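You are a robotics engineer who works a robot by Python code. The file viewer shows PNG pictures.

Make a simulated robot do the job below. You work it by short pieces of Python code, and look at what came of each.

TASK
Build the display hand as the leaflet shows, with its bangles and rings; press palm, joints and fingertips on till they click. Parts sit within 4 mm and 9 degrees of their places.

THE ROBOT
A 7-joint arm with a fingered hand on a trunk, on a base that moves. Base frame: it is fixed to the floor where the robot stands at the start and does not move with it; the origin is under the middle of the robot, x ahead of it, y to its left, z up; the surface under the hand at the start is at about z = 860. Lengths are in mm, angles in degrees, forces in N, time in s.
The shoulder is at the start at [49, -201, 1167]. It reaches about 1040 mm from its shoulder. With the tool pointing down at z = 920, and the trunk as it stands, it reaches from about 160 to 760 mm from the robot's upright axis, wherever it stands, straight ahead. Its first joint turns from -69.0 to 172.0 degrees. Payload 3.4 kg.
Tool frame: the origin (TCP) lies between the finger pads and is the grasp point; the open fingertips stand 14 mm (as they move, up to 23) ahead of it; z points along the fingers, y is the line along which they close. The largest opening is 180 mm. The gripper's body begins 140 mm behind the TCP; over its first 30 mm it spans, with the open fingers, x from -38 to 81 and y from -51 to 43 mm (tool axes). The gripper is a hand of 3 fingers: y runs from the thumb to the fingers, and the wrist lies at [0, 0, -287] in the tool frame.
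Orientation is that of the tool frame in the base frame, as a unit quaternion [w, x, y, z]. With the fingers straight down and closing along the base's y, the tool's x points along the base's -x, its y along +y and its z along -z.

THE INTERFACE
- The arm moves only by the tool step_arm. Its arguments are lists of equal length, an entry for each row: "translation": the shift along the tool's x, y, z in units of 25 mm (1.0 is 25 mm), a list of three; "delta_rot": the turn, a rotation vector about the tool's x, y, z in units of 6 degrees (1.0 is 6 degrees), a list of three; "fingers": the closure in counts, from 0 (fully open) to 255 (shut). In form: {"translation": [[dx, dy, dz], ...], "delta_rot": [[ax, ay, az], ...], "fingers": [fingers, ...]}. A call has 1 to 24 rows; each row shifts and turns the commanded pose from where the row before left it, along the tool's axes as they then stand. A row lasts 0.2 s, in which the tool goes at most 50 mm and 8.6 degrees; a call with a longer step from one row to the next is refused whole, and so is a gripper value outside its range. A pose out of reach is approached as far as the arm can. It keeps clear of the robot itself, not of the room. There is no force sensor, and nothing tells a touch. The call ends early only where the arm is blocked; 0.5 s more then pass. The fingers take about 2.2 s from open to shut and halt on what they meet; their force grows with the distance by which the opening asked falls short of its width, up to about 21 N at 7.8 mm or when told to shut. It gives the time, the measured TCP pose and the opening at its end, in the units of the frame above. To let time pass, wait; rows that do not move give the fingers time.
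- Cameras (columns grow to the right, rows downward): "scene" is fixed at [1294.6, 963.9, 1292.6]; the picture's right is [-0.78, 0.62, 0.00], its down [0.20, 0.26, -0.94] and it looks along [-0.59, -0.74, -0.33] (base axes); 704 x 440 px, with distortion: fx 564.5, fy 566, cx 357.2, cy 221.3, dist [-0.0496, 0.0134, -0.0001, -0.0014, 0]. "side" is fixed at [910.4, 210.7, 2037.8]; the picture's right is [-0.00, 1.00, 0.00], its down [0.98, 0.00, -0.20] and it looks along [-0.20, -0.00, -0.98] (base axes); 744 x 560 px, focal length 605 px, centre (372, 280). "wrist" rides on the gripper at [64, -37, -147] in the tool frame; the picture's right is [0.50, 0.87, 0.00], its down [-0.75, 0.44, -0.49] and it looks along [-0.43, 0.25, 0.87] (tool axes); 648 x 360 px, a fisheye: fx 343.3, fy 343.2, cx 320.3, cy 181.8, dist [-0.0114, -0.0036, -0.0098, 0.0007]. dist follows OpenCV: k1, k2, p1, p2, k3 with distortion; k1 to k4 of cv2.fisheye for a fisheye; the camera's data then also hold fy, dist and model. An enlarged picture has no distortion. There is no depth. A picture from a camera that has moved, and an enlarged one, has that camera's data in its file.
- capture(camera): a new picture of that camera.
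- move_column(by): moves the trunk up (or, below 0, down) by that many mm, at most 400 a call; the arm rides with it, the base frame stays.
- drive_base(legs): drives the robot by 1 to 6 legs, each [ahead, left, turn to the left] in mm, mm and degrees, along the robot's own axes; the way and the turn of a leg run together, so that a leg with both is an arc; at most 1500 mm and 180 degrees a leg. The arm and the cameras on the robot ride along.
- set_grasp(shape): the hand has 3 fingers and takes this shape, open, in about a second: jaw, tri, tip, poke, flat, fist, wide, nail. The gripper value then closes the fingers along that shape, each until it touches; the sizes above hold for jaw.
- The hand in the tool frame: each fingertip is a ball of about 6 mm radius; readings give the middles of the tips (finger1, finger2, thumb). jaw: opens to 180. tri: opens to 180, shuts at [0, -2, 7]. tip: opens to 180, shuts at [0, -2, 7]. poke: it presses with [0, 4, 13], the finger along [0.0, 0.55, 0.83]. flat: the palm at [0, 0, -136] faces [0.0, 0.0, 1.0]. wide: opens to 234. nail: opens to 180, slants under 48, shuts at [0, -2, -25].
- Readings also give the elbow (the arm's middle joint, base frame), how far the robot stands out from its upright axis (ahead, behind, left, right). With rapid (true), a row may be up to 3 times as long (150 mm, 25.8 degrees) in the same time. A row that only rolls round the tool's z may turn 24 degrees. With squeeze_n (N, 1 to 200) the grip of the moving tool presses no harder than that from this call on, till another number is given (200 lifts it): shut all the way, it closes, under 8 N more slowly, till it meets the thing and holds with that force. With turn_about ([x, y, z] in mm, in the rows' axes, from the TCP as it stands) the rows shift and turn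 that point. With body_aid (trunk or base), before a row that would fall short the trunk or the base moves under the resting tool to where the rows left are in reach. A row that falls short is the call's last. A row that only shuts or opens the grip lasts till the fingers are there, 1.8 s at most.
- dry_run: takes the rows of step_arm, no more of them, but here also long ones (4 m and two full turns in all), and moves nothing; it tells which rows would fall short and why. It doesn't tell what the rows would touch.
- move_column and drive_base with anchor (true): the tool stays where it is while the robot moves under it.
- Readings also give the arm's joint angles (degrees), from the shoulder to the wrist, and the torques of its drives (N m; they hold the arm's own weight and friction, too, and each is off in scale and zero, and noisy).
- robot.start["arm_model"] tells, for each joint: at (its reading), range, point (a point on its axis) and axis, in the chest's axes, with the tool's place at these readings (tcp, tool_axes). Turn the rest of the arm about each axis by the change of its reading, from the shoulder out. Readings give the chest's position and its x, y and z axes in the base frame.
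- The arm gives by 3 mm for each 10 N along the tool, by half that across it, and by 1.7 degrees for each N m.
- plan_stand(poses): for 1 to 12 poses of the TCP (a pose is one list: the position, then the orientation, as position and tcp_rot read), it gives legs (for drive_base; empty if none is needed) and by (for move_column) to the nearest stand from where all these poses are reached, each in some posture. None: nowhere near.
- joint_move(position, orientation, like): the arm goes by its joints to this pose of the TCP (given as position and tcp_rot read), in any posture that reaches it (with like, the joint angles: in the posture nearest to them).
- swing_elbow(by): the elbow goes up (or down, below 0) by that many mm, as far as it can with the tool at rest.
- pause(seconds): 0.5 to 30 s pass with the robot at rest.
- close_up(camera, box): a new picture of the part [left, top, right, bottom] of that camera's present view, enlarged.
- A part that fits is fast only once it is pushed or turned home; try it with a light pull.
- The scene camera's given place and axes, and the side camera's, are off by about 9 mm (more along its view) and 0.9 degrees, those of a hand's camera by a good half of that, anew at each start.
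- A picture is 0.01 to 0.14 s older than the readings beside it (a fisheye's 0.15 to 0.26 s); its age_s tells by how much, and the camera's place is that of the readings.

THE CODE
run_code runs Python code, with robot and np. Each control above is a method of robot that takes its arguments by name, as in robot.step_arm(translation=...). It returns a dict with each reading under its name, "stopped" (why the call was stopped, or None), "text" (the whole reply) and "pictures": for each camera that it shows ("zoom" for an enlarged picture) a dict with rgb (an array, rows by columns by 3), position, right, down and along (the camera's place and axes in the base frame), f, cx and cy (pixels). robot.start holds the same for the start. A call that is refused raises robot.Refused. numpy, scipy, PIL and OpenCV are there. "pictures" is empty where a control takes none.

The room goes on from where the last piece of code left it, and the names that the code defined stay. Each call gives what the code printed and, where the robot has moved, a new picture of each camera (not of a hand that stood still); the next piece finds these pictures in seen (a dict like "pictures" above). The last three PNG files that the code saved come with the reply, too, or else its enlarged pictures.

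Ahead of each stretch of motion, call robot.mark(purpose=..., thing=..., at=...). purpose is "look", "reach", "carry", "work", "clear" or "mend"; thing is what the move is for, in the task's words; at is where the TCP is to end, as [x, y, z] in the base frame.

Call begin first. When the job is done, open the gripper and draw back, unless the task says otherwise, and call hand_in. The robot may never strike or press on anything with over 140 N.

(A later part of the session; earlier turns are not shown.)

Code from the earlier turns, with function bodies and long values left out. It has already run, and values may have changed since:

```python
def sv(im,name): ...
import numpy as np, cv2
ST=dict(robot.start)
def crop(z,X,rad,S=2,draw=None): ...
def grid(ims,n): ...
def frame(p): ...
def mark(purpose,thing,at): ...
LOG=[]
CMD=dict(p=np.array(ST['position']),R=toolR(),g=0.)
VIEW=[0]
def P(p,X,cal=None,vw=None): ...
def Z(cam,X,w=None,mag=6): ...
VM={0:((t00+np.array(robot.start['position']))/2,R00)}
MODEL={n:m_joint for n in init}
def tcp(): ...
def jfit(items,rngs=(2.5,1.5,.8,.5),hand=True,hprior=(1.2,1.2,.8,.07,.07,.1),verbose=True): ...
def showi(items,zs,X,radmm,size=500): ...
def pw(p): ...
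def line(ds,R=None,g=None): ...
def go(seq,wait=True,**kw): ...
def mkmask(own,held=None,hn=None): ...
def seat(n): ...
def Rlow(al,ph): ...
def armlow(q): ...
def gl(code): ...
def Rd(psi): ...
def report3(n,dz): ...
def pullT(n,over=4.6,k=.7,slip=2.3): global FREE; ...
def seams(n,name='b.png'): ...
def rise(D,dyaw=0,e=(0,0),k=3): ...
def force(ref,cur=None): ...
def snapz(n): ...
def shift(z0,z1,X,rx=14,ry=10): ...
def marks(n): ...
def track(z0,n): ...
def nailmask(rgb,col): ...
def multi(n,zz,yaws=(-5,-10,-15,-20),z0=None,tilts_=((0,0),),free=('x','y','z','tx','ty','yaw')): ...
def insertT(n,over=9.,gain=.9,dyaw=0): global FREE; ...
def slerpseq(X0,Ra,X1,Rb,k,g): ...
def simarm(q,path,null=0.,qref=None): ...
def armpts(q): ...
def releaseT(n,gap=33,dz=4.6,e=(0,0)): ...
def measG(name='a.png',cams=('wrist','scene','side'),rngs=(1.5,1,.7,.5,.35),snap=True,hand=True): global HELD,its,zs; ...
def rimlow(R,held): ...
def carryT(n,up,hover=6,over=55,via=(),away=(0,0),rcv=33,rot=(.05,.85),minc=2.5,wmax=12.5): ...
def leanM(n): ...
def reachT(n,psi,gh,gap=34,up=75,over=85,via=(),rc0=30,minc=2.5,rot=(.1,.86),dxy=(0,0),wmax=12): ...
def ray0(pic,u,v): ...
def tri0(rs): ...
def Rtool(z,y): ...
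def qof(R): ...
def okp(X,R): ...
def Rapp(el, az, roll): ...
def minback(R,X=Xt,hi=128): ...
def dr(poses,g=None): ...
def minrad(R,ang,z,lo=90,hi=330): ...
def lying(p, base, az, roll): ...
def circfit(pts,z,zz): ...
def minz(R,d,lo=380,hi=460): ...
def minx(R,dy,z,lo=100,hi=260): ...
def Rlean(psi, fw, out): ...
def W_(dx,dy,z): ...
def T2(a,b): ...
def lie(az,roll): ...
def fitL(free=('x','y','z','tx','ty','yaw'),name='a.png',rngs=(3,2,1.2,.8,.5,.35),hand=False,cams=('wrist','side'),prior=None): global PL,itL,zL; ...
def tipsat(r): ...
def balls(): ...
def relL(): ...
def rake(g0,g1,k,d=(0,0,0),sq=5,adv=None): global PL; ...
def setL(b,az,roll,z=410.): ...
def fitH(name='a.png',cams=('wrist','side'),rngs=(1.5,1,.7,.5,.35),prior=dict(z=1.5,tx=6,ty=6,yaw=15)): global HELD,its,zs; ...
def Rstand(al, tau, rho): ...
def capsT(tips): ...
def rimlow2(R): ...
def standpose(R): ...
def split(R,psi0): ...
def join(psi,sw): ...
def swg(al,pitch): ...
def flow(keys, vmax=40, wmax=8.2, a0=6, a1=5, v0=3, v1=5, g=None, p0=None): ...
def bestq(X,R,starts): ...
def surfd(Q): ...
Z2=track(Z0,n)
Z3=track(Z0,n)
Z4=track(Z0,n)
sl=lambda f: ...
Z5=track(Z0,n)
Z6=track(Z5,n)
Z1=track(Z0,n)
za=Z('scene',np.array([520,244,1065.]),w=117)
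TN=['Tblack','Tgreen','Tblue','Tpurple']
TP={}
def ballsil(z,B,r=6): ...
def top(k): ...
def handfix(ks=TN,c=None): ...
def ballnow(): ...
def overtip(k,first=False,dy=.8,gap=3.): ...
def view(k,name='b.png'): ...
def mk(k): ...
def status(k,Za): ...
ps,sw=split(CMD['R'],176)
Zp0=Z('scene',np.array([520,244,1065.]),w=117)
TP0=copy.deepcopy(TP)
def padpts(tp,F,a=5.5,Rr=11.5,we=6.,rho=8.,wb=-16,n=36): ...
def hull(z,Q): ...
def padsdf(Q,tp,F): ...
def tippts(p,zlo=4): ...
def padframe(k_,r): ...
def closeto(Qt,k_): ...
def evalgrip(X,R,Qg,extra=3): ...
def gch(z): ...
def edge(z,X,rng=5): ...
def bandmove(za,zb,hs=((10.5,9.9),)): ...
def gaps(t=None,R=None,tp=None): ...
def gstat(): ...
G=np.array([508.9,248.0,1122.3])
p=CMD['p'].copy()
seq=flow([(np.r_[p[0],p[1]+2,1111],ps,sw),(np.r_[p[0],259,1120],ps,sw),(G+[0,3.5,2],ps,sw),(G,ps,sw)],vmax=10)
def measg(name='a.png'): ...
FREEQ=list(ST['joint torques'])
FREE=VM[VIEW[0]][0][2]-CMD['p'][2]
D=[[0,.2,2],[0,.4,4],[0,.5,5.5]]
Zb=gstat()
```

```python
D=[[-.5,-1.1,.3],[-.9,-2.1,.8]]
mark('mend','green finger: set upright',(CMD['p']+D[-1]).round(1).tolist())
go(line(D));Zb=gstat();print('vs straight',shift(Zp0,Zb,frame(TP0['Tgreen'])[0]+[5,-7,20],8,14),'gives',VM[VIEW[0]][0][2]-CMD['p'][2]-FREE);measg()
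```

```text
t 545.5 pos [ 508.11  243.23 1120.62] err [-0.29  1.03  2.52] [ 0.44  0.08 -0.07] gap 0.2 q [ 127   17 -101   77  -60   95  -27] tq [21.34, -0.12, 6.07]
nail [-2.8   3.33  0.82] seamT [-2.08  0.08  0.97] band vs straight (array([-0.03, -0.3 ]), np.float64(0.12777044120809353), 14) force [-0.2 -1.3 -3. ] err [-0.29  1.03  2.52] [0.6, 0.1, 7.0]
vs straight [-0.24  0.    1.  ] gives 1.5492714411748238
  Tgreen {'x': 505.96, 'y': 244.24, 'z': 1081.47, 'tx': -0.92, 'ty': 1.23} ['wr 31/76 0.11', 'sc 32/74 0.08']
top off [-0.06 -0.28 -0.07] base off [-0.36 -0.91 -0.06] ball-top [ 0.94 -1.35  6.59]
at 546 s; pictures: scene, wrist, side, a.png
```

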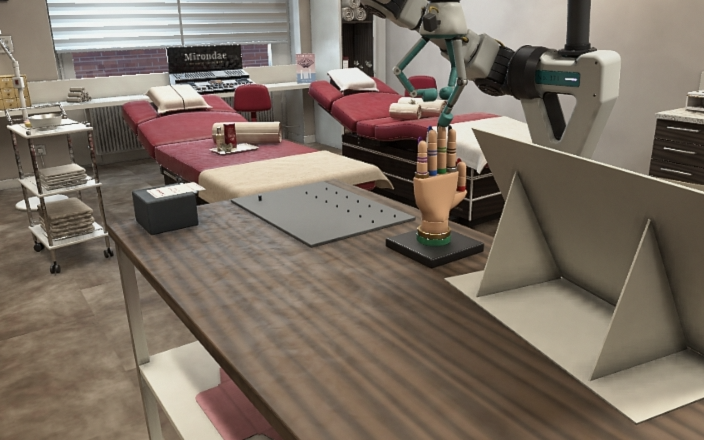

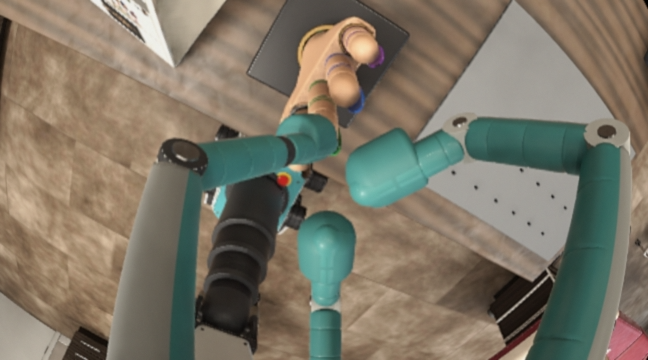

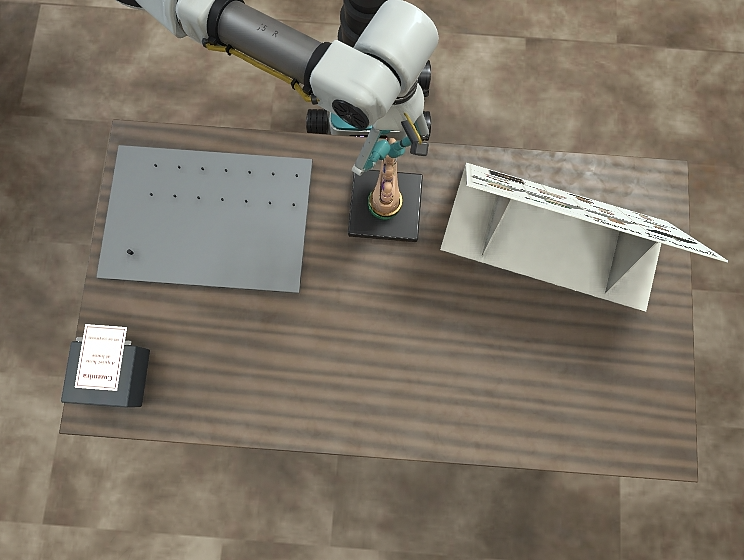

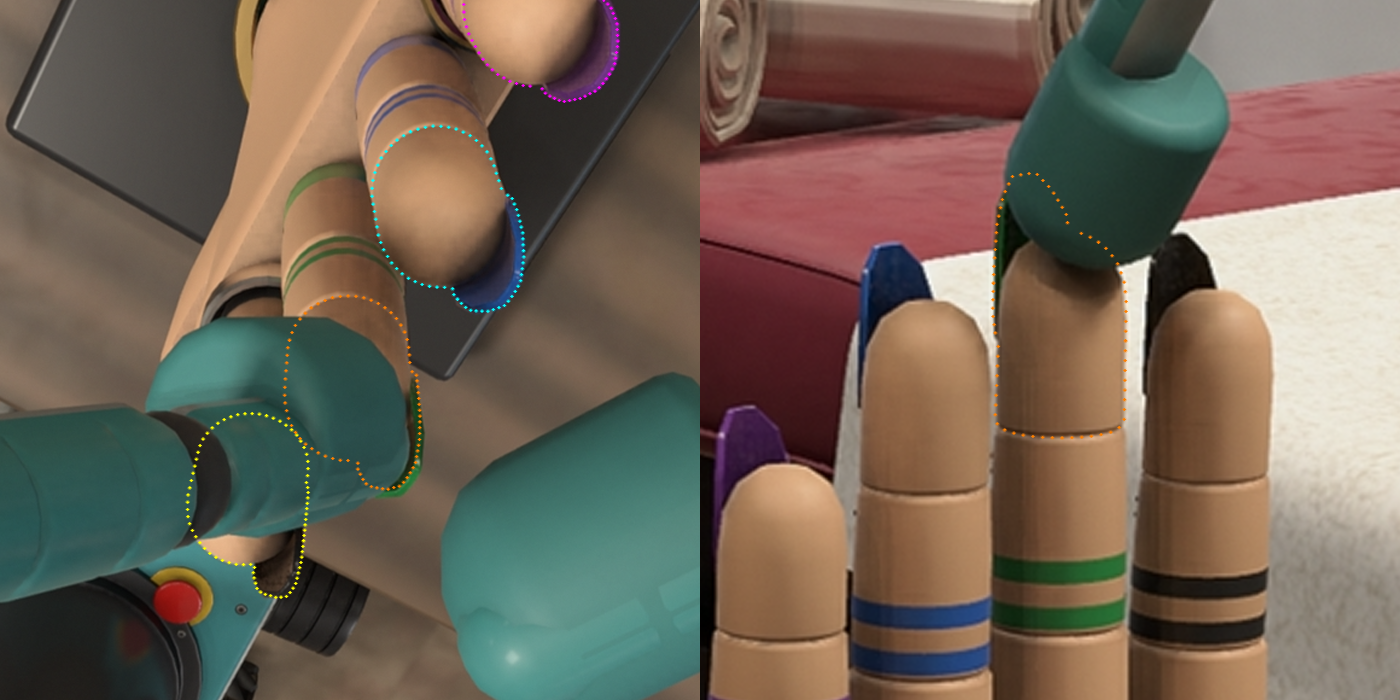

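```python
D=[[0,0,1.2],[0,0,2.6],[0,.3,5],[0,1,9]]
mark('clear','green fingertip',(CMD['p']+D[-1]).round(1).tolist())
go(line(D));Zb=gstat();print('vs straight',shift(Zp0,Zb,frame(TP0['Tgreen'])[0]+[5,-7,20],8,14));measg()
X=np.array([506,245,1062.]);sv(grid([crop(Zp0,X,220,1.8),crop(Zb,X,220,1.8)],2),'b.png')
```

```text
t 547.4 pos [ 507.78  243.06 1128.37] err [-0.62 -0.14  1.27] [ 0.34  0.2  -0.01] gap 0.2 q [ 128   16 -100   77  -60   96  -27] tq [23.13, 0.09, 7.49]
nail [-3.04  0.    0.92] seamT [-2.    0.17  0.98] band vs straight (array([0.07, 0.13]), np.float64(0.11720167311902364), 14) force [-0.  -0.7  0.8] err [-0.62 -0.14  1.27] [0.6, 0.1, 7.0]
vs straight [0. 0. 1.]
  Tgreen {'x': 505.88, 'y': 244.54, 'z': 1081.28, 'tx': 0.76, 'ty': -0.21} ['wr 41/76 0.09', 'sc 49/74 0.10']
top off [-0.77 -0.72 -0.24] base off [-0.44 -0.62 -0.24] ball-top [ 1.39 -0.61 14.52]
at 547 s; pictures: scene, wrist, side, a.png, b.png
```

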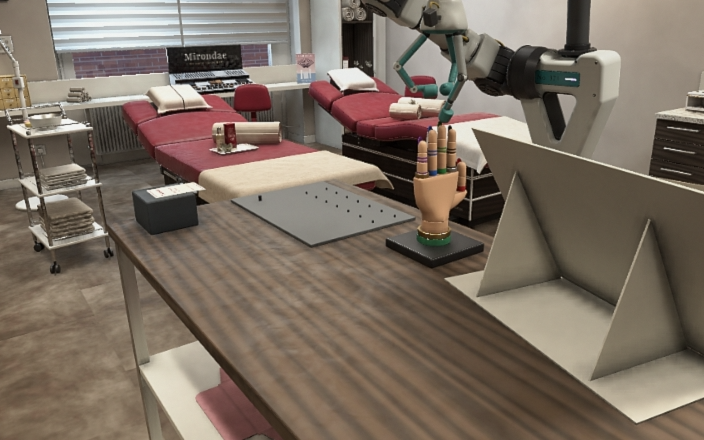

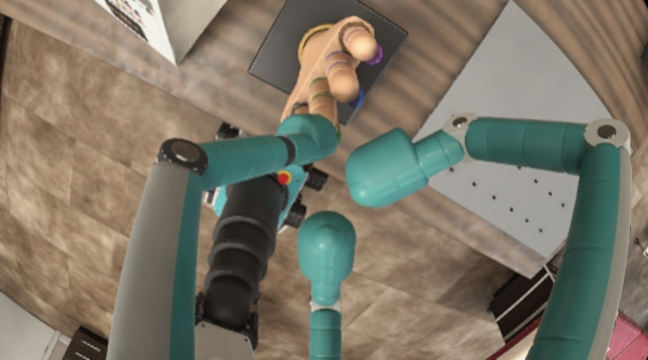

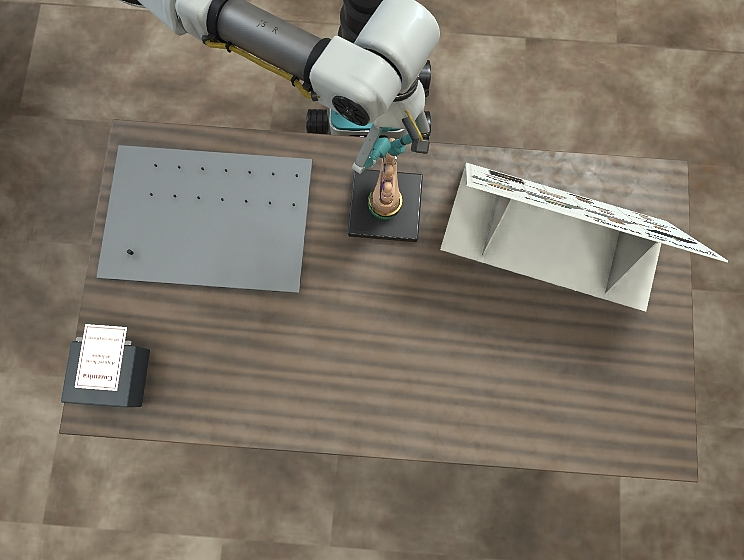

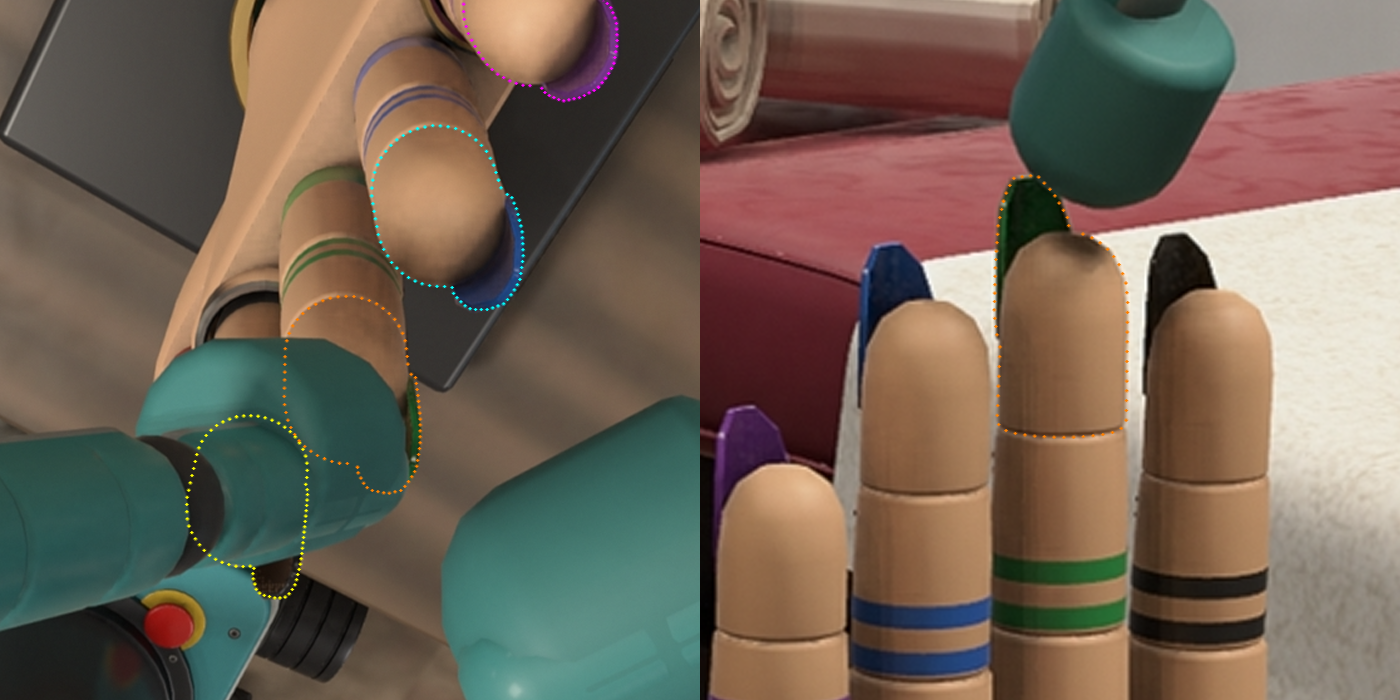

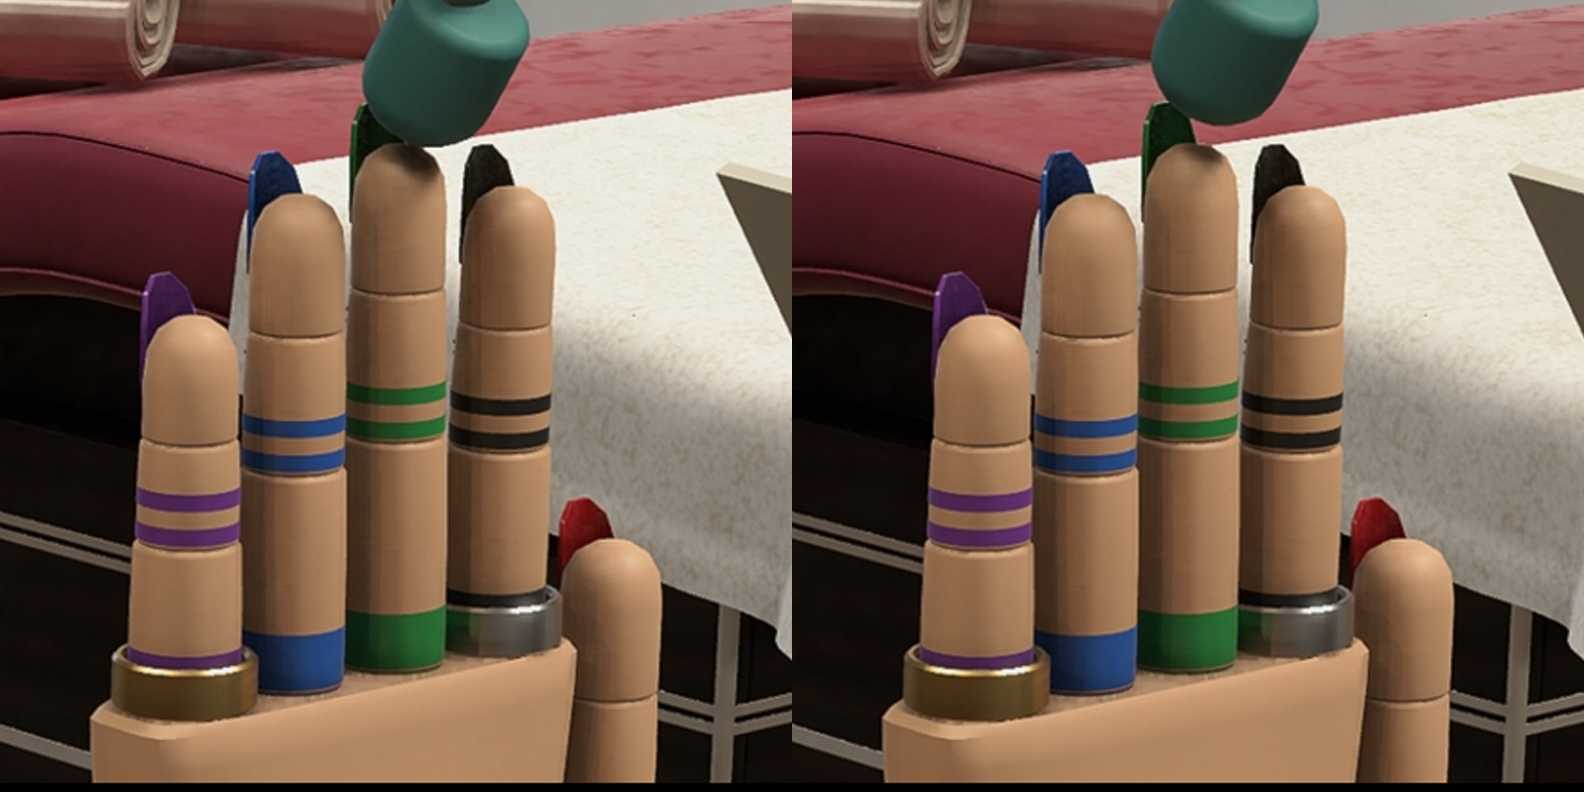

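```python
def meask(k,name='a.png'):
    c=top(k)+[0,0,-12];zz=[Z('wrist',np.array([520,244,1090.]),w=190),Z('scene',c)]
    I=jfit([dict(n=kk,m=MODEL[kk],p=TP[kk],free=[],zs=zz[:1],mask=mkmask(kk)) for kk in TN if kk!=k],rngs=(2.5,1.5,1,.6,.4),hand=True,hprior=(3,3,.5,.05,.05,.1),verbose=False)
    J=jfit([dict(n=k,m=MODEL[k],p=dict(TP[k]),free=['x','y','z','tx','ty'],zs=zz,mask=mkmask(k),prior=dict(z=.5,tx=1.2,ty=1.2))],rngs=(2.5,1.5,1,.6,.4),hand=False)
    TP[k]=dict(J[0]['p']);c0,Rp=frame(TP0[k]);t,R=tcp();B=t+R@np.array(ST['fingertips'][2],float)
    print('top off',top(k)-(c0+Rp[:,2]*TP0[k]['h']),'base off',frame(TP[k])[0]-c0,'ball-top',B-top(k),gaps());sv(grid(showi(I+J,zz,c,45,700),2),name)
def stat2(k,Za):
    Zb=Z('scene',np.array([520,244,1065.]),w=117);c0=frame(TP0[k])[0];m=mk(k)
    print('side',shift(Za,Zb,c0+[5,-7,TP0[k]['h']-5],8,14),'T seam',shift(Za,Zb,c0+[5,6.3,0],14,8),'M',shift(Za,Zb,m['M'],8,10),'P',shift(Za,Zb,m['P'],8,10),'force',force(FREEQ),'gives',round(VM[VIEW[0]][0][2]-CMD['p'][2]-FREE,2),ST['fingertips'][2]);return Zb
k='Tblue';G=top(k)+[0,.9,9.3]-np.array([-1.2,.1,-6.2]);p=CMD['p'].copy();print(G)
seq=flow([(np.r_[p[0]+8,245,1130],ps,sw),(G+[-2,.8,9],ps,sw),(G,ps,sw)],vmax=14)
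for s in seq: print(s[0].round(1),gaps(s[0]+np.array([-1.9,.5,1.]),s[1],np.array([.6,.1,7.])))
mark('reach','blue fingertip',G.round(1).tolist());go(seq)
meask(k);FREEQ=list(ST['joint torques']);FREE=VM[VIEW[0]][0][2]-CMD['p'][2];Zr0=Z('scene',np.array([520,244,1065.]),w=117)
```

```text
[ 531.04  244.13 1115.97]
[ 513.5  244.7 1129.6] {'Tblack': 26.31, 'Tgreen': 9.8, 'Tblue': 17.19, 'Tpurple': 44.16}
[ 524.7  245.  1128. ] {'Tblack': 33.6, 'Tgreen': 12.27, 'Tblue': 13.83, 'Tpurple': 36.55}
[ 530.5  244.6 1120.8] {'Tblack': 35.29, 'Tgreen': 10.77, 'Tblue': 7.01, 'Tpurple': 28.1}
[ 531.   244.1 1116. ] {'Tblack': 34.03, 'Tgreen': 8.52, 'Tblue': 2.67, 'Tpurple': 24.11}
t 549.0 pos [ 530.6   245.31 1116.95] err [-0.43  1.18  0.98] [ 0.29  0.14 -0.03] gap 0.2 q [ 126   15 -101   73  -61   96  -30] tq [23.66, 0.36, 7.19]
  Tblue {'x': 529.9, 'y': 243.37, 'z': 1076.98, 'tx': 0.34, 'ty': -0.19} ['wr 42/76 0.05', 'sc 28/73 0.08']
top off [-0.01 -0.1  -0.24] base off [ 0.05 -0.26 -0.25] ball-top [-0.05  2.52  8.86] {'Tblack': 33.81, 'Tgreen': 8.54, 'Tblue': 2.95, 'Tpurple': 24.16}
at 549 s; pictures: scene, wrist, side, a.png
```

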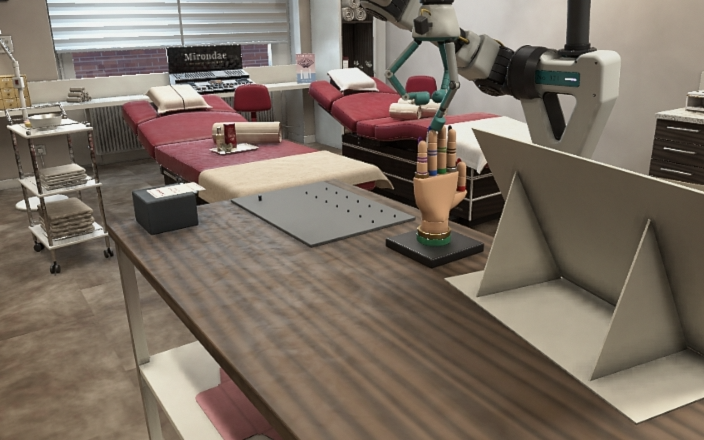

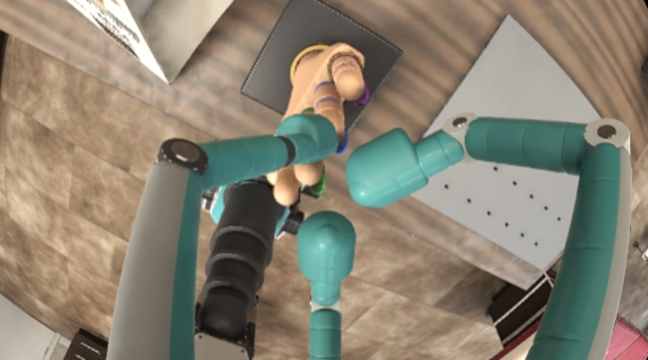

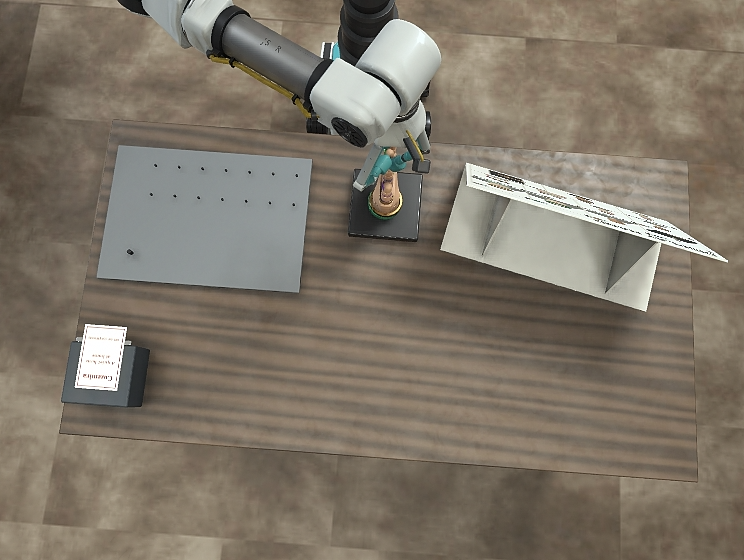

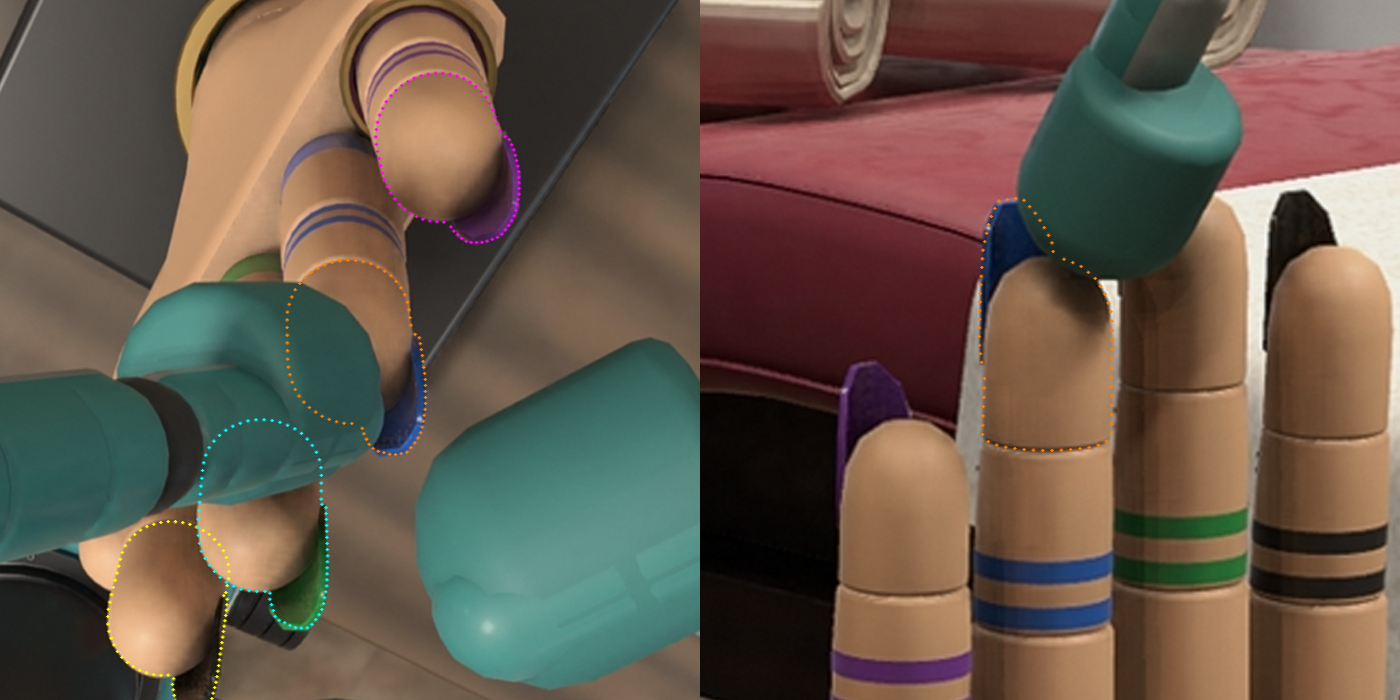

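```python
D=[[.1,-1.2,-1.5],[.2,-1.6,-3.6],[.4,-1.6,-6],[.6,-1.6,-8.4],[.8,-1.6,-10.6],[.9,-1.6,-12.4]]
mark('work','blue fingertip and joints: press home',(CMD['p']+D[-1]).round(1).tolist())
go(line(D));Zb=stat2(k,Zr0);meask(k)
```

```text
t 551.2 pos [ 530.32  244.21 1114.19] err [-1.61  1.68 10.62] [ 0.6  -0.17 -0.11] gap 0.2 q [ 126   16 -101   73  -62   96  -30] tq [13.81, -2.44, 0.46]
side [-0.55 -0.25  0.79] T seam [-0.94  0.    0.97] M [-0.24  0.08  0.99] P [-0.08  0.    1.  ] force [  0.3   0.2 -19.9] gives 9.64 [-0.8, 1.3, 6.9]
  Tblue {'x': 528.84, 'y': 241.74, 'z': 1076.87, 'tx': 0.78, 'ty': 0.44} ['wr 16/76 0.21', 'sc 37/73 0.05']
top off [-0.82 -1.9  -0.36] base off [-1.02 -1.88 -0.36] ball-top [-0.55  1.57  6.01] {'Tblack': 31.33, 'Tgreen': 5.54, 'Tblue': 0.03, 'Tpurple': 21.54}
at 551 s; pictures: scene, wrist, side, a.png
```

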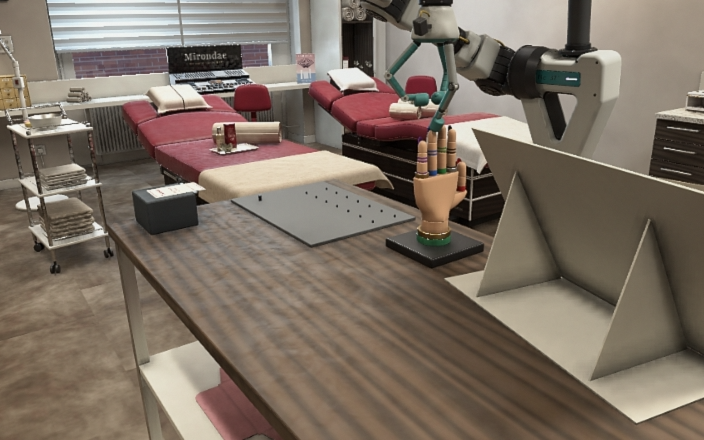

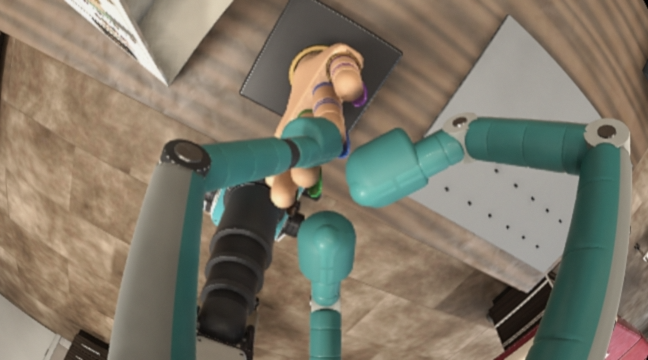

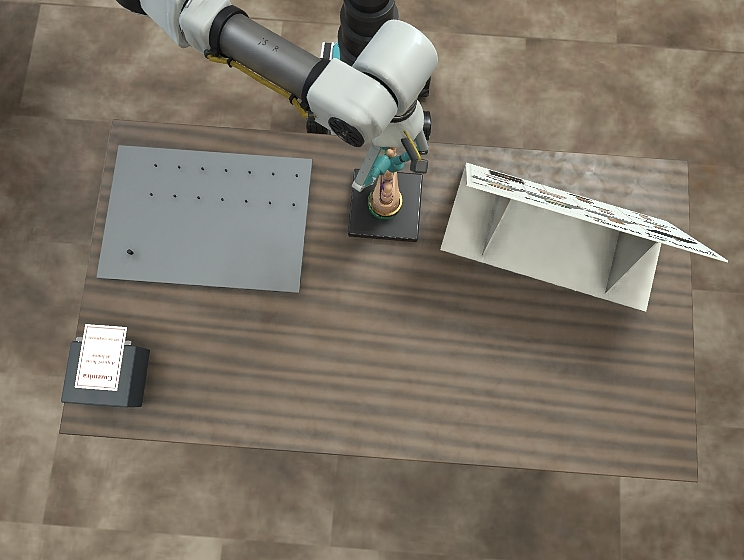

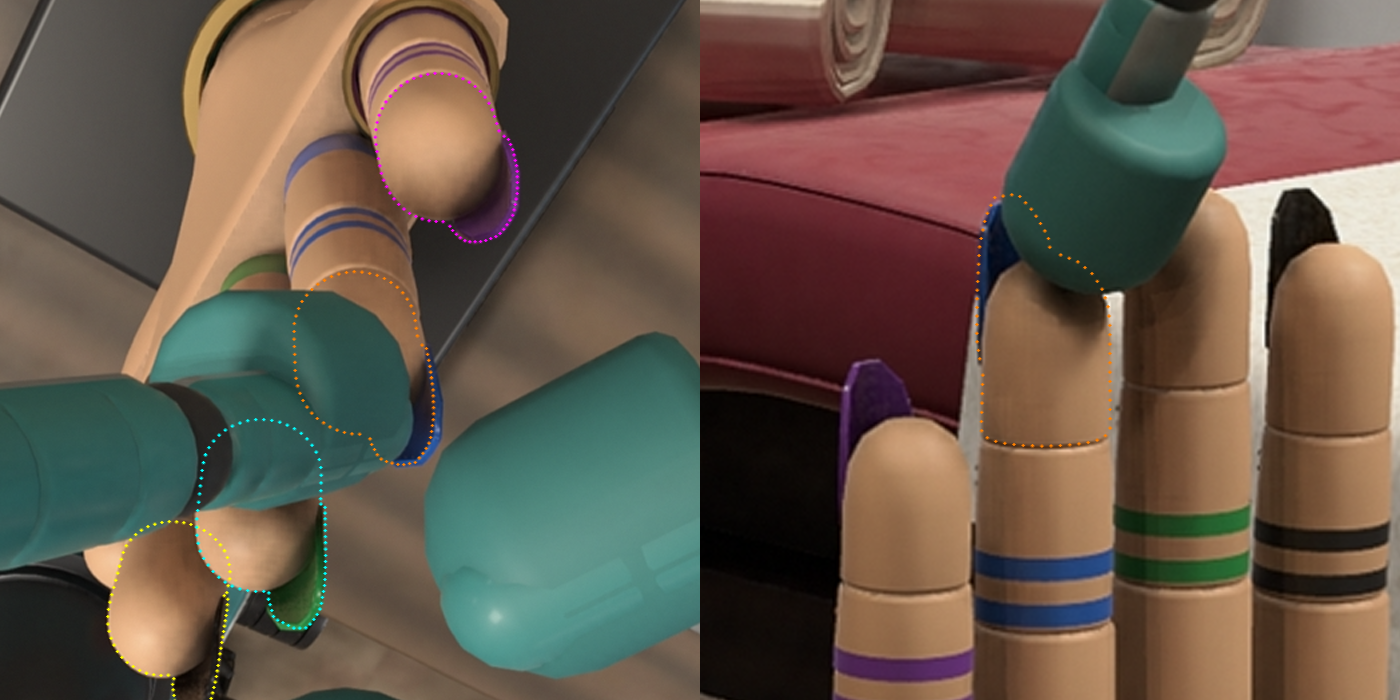

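```python
D=[[-.2,0,2.5],[-.5,0,5],[-.7,0,7.3]]
mark('work','blue fingertip and joints: ease off upright',(CMD['p']+D[-1]).round(1).tolist())
go(line(D));Zb=stat2(k,Zr0);meask(k)
```

```text
t 552.9 pos [ 529.37  242.46 1115.18] err [-1.86 -0.07  4.31] [ 0.42 -0.09 -0.09] gap 0.2 q [ 126   16 -101   73  -62   96  -30] tq [19.8, -0.76, 4.73]
side [0.79 1.72 0.69] T seam [ 0.71 -0.25  0.96] M [ 1.49 -0.25  0.99] P [ 0.   -0.08  1.  ] force [-0.9 -0.  -7.8] gives 3.33 [-0.3, -1.9, 8.2]
  Tblue {'x': 530.18, 'y': 244.38, 'z': 1076.86, 'tx': 0.29, 'ty': -1.11} ['wr 38/76 0.08', 'sc 33/73 0.14']
top off [-0.1   0.94 -0.37] base off [ 0.33  0.76 -0.36] ball-top [-0.86  1.01  6.6 ] {'Tblack': 32.03, 'Tgreen': 6.69, 'Tblue': 0.22, 'Tpurple': 22.85}
at 553 s; pictures: scene, wrist, side, a.png
```

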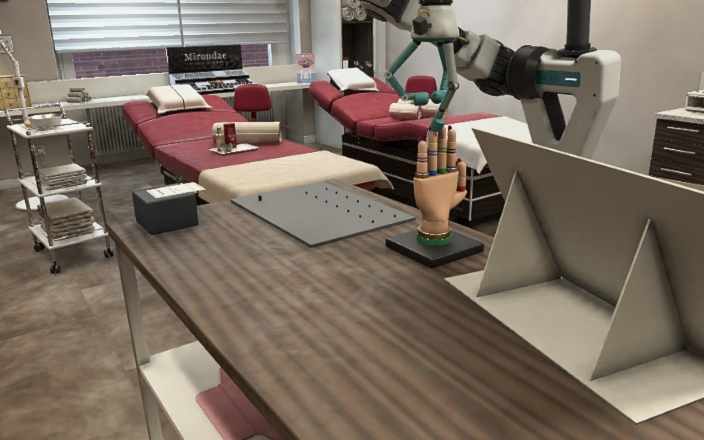

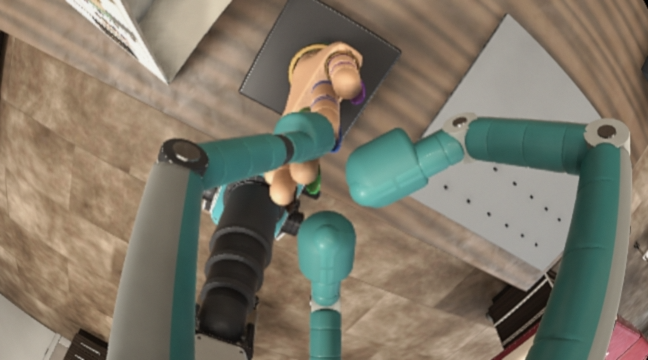

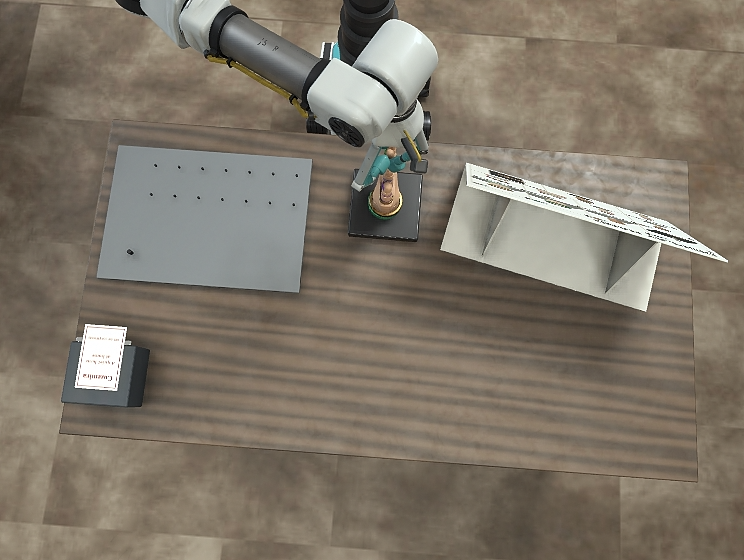

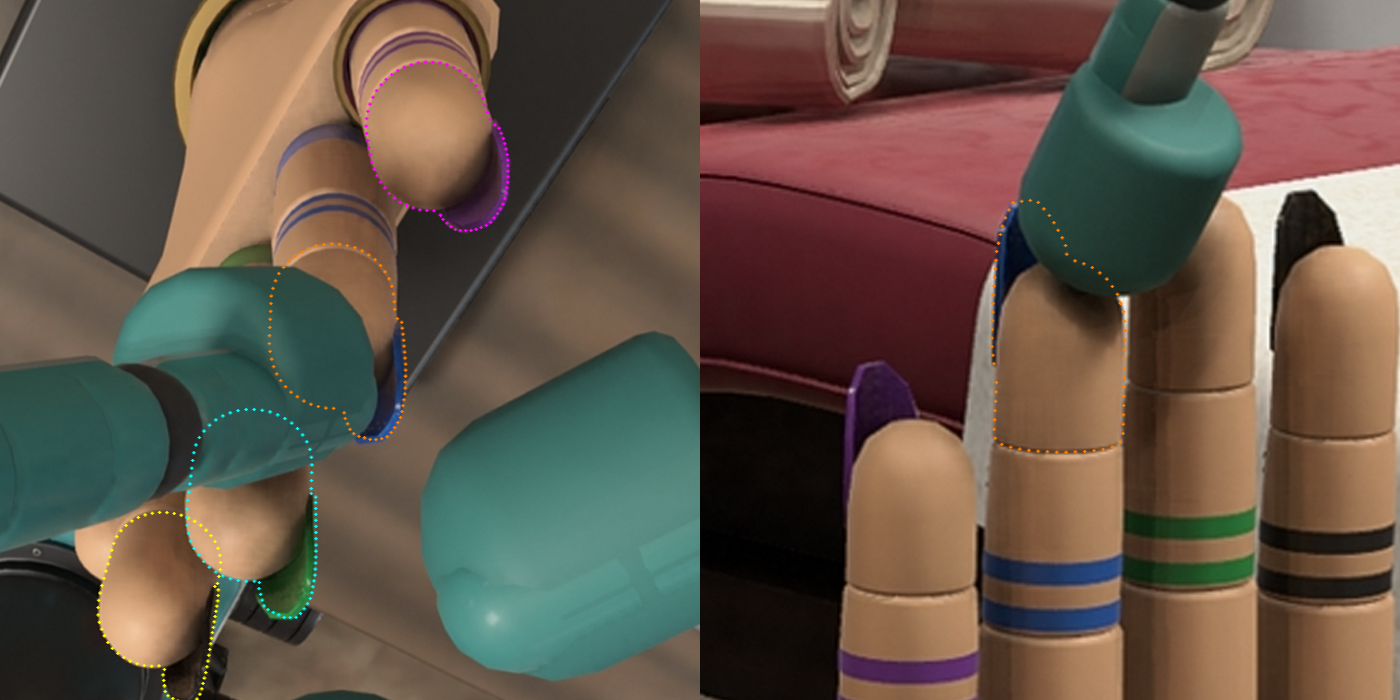

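```python
D=[[0,-.3,1.4],[0,-.6,2.8],[0,-.6,4.2],[0,-.4,6.5],[0,.3,10]]
mark('clear','blue fingertip',(CMD['p']+D[-1]).round(1).tolist())
go(line(D));Zb=stat2(k,Zr0);meask(k)
X=np.array([520,245,1062.]);sv(grid([crop(Zr0,X,220,1.8),crop(Zb,X,220,1.8)],2),'b.png')
```

```text
t 554.9 pos [ 529.47  242.87 1121.43] err [-1.76  0.04  0.56] [ 0.33  0.04 -0.04] gap 0.2 q [ 126   15 -101   73  -61   97  -30] tq [23.44, 0.01, 7.2]
side [0.16 0.08 0.97] T seam [ 0.24 -0.08  0.98] M [-0.16  0.    1.  ] P [0. 0. 1.] force [-0.1  0.5 -0.5] gives -0.42 [0.3, 0.3, 7.6]
  Tblue {'x': 530.34, 'y': 243.89, 'z': 1077.08, 'tx': 0.15, 'ty': -0.57} ['wr 25/76 0.05', 'sc 42/73 0.10']
top off [ 0.28  0.5  -0.15] base off [ 0.49  0.27 -0.15] ball-top [-0.5  -1.05 13.18] {'Tblack': 34.79, 'Tgreen': 9.84, 'Tblue': 4.85, 'Tpurple': 25.93}
at 555 s; pictures: scene, wrist, side, a.png, b.png
```

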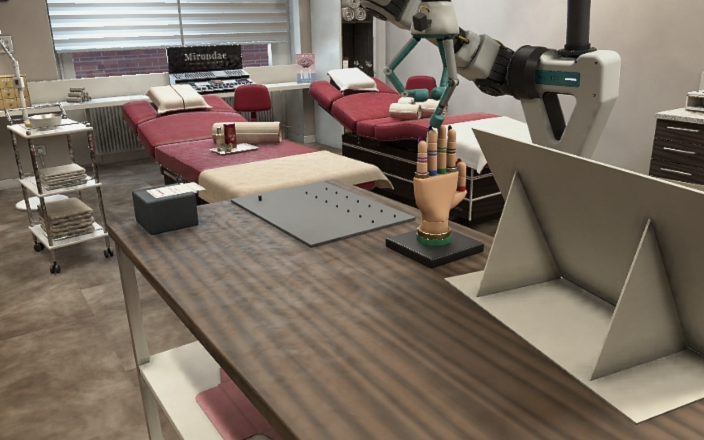

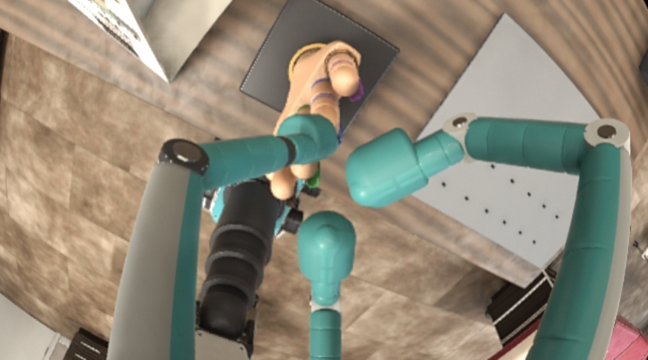

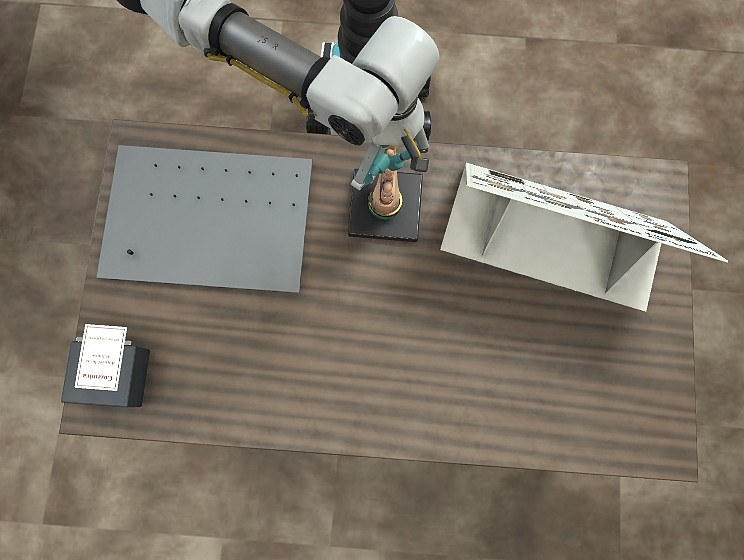

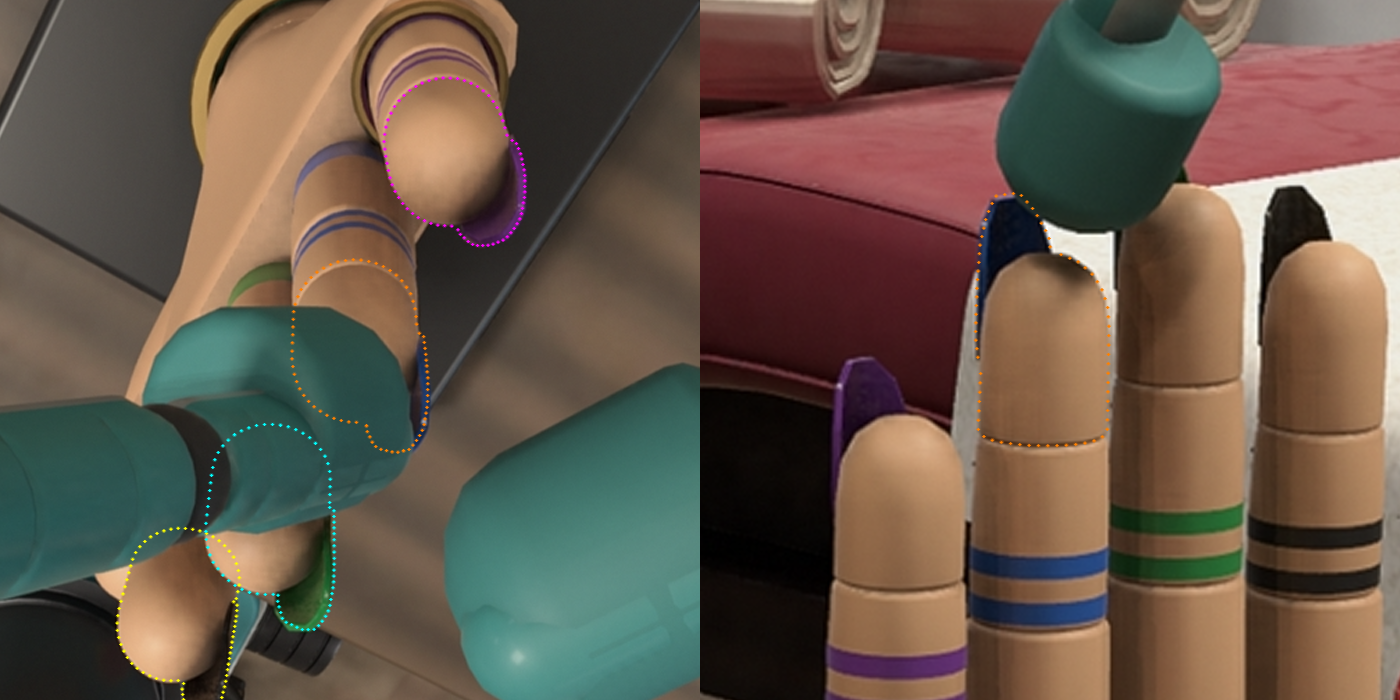

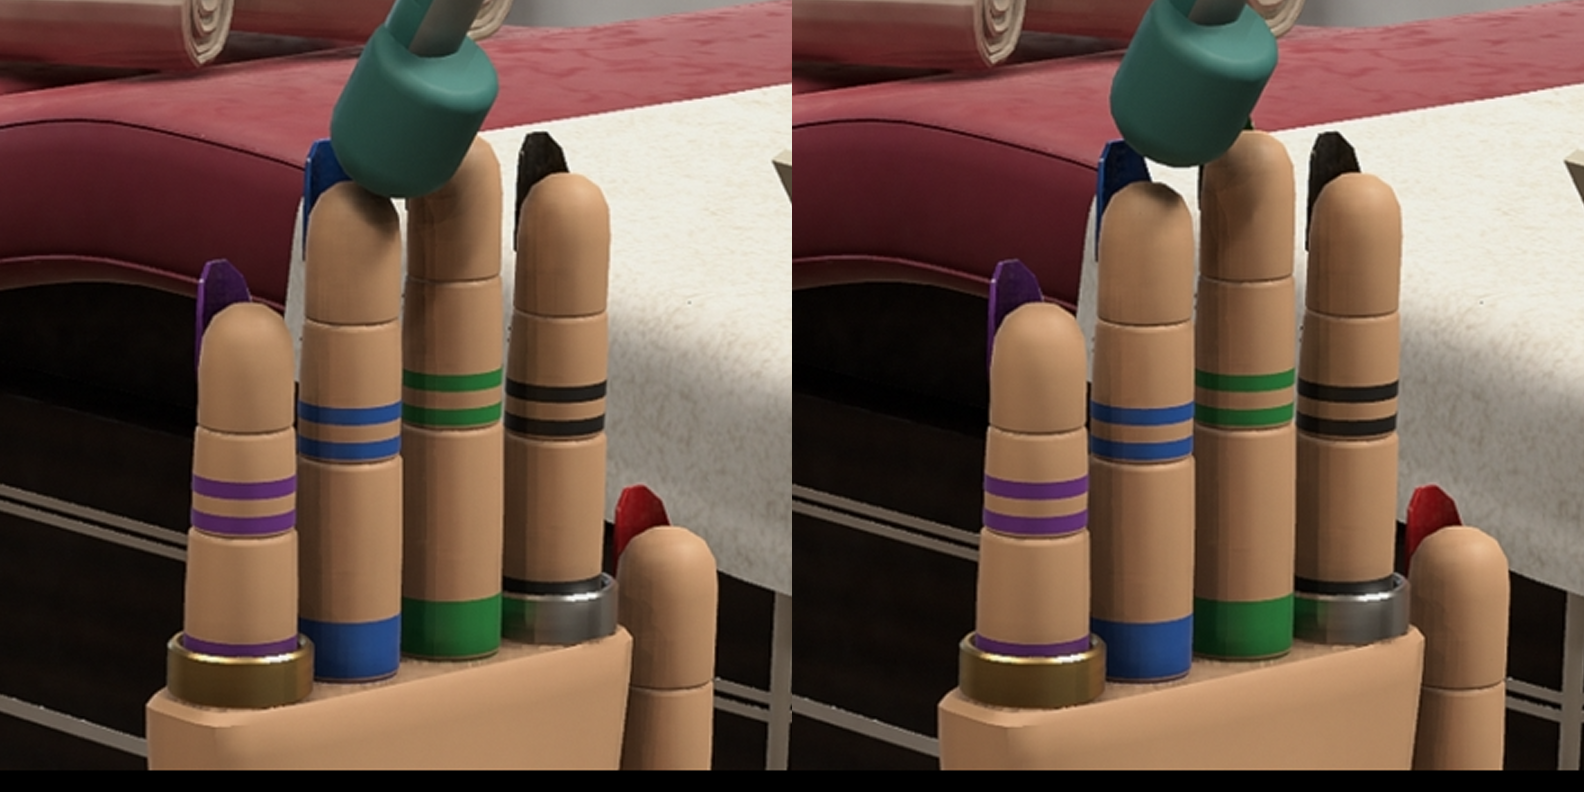

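```python
def walk(o,path,d=0):
    if isinstance(o,dict):
        if 'rgb' in o: yield path,o;return
        if d<3:
            for k_,v in list(o.items())[:400]: yield from walk(v,path+[k_],d+1)
    elif isinstance(o,(list,tuple)) and d<3:
        for i,v in enumerate(o[:400]): yield from walk(v,path+[i],d+1)
seen_=set();PICS=[]
for n_,v in list(globals().items()):
    if n_.startswith('__') or n_ in('robot','PICS','fs'): continue
    for pth,o in walk(v,[n_]):
        if id(o) not in seen_ and o.get('cam')=='scene' and o['f']>1500: seen_.add(id(o));PICS.append((o.get('view',-1),pth,o))
PICS.sort(key=lambda a:a[0])
for v,pth,o in PICS: print(v,pth,round(o['f']),P(o,np.array([520,244,1065.]))[0].round())
print(VIEW,len(LOG))
```

```text
0 ['PIC', 'cyl', 1] 3378 [1520. -321.]
0 ['PIC', 'bgreen', 1] 3388 [1210. -377.]
0 ['PIC', 'bgold', 1] 3364 [1743. -349.]
0 ['PIC', 'post', 1] 3380 [ 361. -244.]
0 ['PIC', 'Pblack', 1] 3392 [928.  48.]
0 ['PIC', 'Pred', 1] 3392 [916.   1.]
0 ['PIC', 'Ppurple', 1] 3390 [ 572. -137.]
0 ['PIC', 'Pgreen', 1] 3373 [1596. -189.]
0 ['PIC', 'Pblue', 1] 3385 [ 710. -646.]
0 ['PIC', 'Mpurple', 1] 3392 [1030.  -90.]
0 ['PIC', 'Mblack', 1] 3392 [1012. -126.]
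0 ['PIC', 'Mblue', 1] 3385 [1329. -287.]
0 ['PIC', 'Mgreen', 1] 3380 [ 337. -172.]
0 ['PIC', 'Tblue', 1] 3392 [1114. -119.]
0 ['PIC', 'Tblack', 1] 3395 [ 886. -132.]
0 ['PIC', 'Tred', 1] 3388 [ 524. -203.]
0 ['PIC', 'Tpurple', 1] 3390 [ 638. -275.]
0 ['PIC', 'Tgreen', 1] 3383 [1395. -238.]
0 ['PIC', 'Rsilver', 1] 3392 [1114. -180.]
0 ['PIC', 'Rgold', 1] 3390 [ 578. -113.]
0 ['PIC', 'palm', 1] 3032 [1511.    9.]
1 ['HP', 0] 3388 [1108.  169.]
22 ['hi', 'zs', 0] 2928 [370.  34.]
31 ['old', 1] 3380 [439. 110.]
164 ['zC'] 3388 [ 506. -137.]
177 ['Z2'] 3369 [204.  -9.]
178 ['Z3'] 3369 [204.  -9.]
179 ['Z4'] 3369 [204.  -9.]
182 ['ip', 0, 'zs', 1] 3369 [198.  81.]
186 ['Z5'] 3369 [204.  -9.]
186 ['Zs0'] 3380 [ 361. -274.]
187 ['its', 0, 'zs', 1] 3366 [198.  87.]
187 ['Z0'] 3369 [204.  -9.]
187 ['Z6'] 3369 [204.  -9.]
187 ['Zs1'] 3380 [ 361. -274.]
189 ['Z1'] 3369 [204.  -9.]
191 ['za'] 3373 [348. 224.]
193 ['z_', 0] 3366 [198.  99.]
198 ['Zp0'] 3373 [348. 224.]
200 ['zz', 1] 3369 [318. 314.]
200 ['Zn'] 3373 [348. 224.]
200 ['zsn'] 3371 [372. 367.]
201 ['Zq0'] 3373 [348. 224.]
208 ['Zr0'] 3373 [348. 224.]
211 ['Zb'] 3373 [348. 224.]
[211] 212
at 555 s; pictures: none, as the robot has not moved
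```

```python
def colshift(z0,z1):
    for k_ in TN+['Tred']:
        c0=frame(TP0[k_])[0];h=TP0[k_]['h'];o={}
        o['nail']=shift(z0,z1,c0+[0,-8.5,h+2],16,10).tolist()
        o['Tside']=shift(z0,z1,c0+[-6.3,5,8],7,14).tolist()
        o['seam']=shift(z0,z1,c0+[5,6.3,0],30,8).tolist()
        print(k_,o)
colshift(za,Zb)
a=za['rgb'].astype(int);b=Zb['rgb'].astype(int);d=np.clip(128+(b-a)*2,0,255).astype(np.uint8)
sv(cv2.resize(d[:,190:560],None,fx=3,fy=3,interpolation=cv2.INTER_CUBIC),'a.png')
X=seat('Pred')+[10,0,30]
sv(grid([crop(z,X,120,2) for z in (Z2,Z3,Z4,Z5,Z6,Z1)],3),'b.png')
```

```text
Tblack {'nail': [0.41, -0.17, 1.0], 'Tside': [0.57, -0.08, 1.0], 'seam': [0.57, -0.08, 0.99]}
Tgreen {'nail': [1.6, 3.34, 0.21], 'Tside': [0.4, -0.17, 0.94], 'seam': [0.56, 0.08, 0.89]}
Tblue {'nail': [-1.27, -0.66, 0.39], 'Tside': [1.26, 2.63, 0.94], 'seam': [0.24, -0.08, 0.96]}
Tpurple {'nail': [-0.08, 0.0, 0.89], 'Tside': [0.0, 0.0, 0.99], 'seam': [0.0, 0.0, 0.99]}
Tred {'nail': [0.0, 0.0, 1.0], 'Tside': [-1.94, 3.51, 0.56], 'seam': [0.17, -0.09, 0.25]}
at 555 s; pictures: a.png, b.png
```

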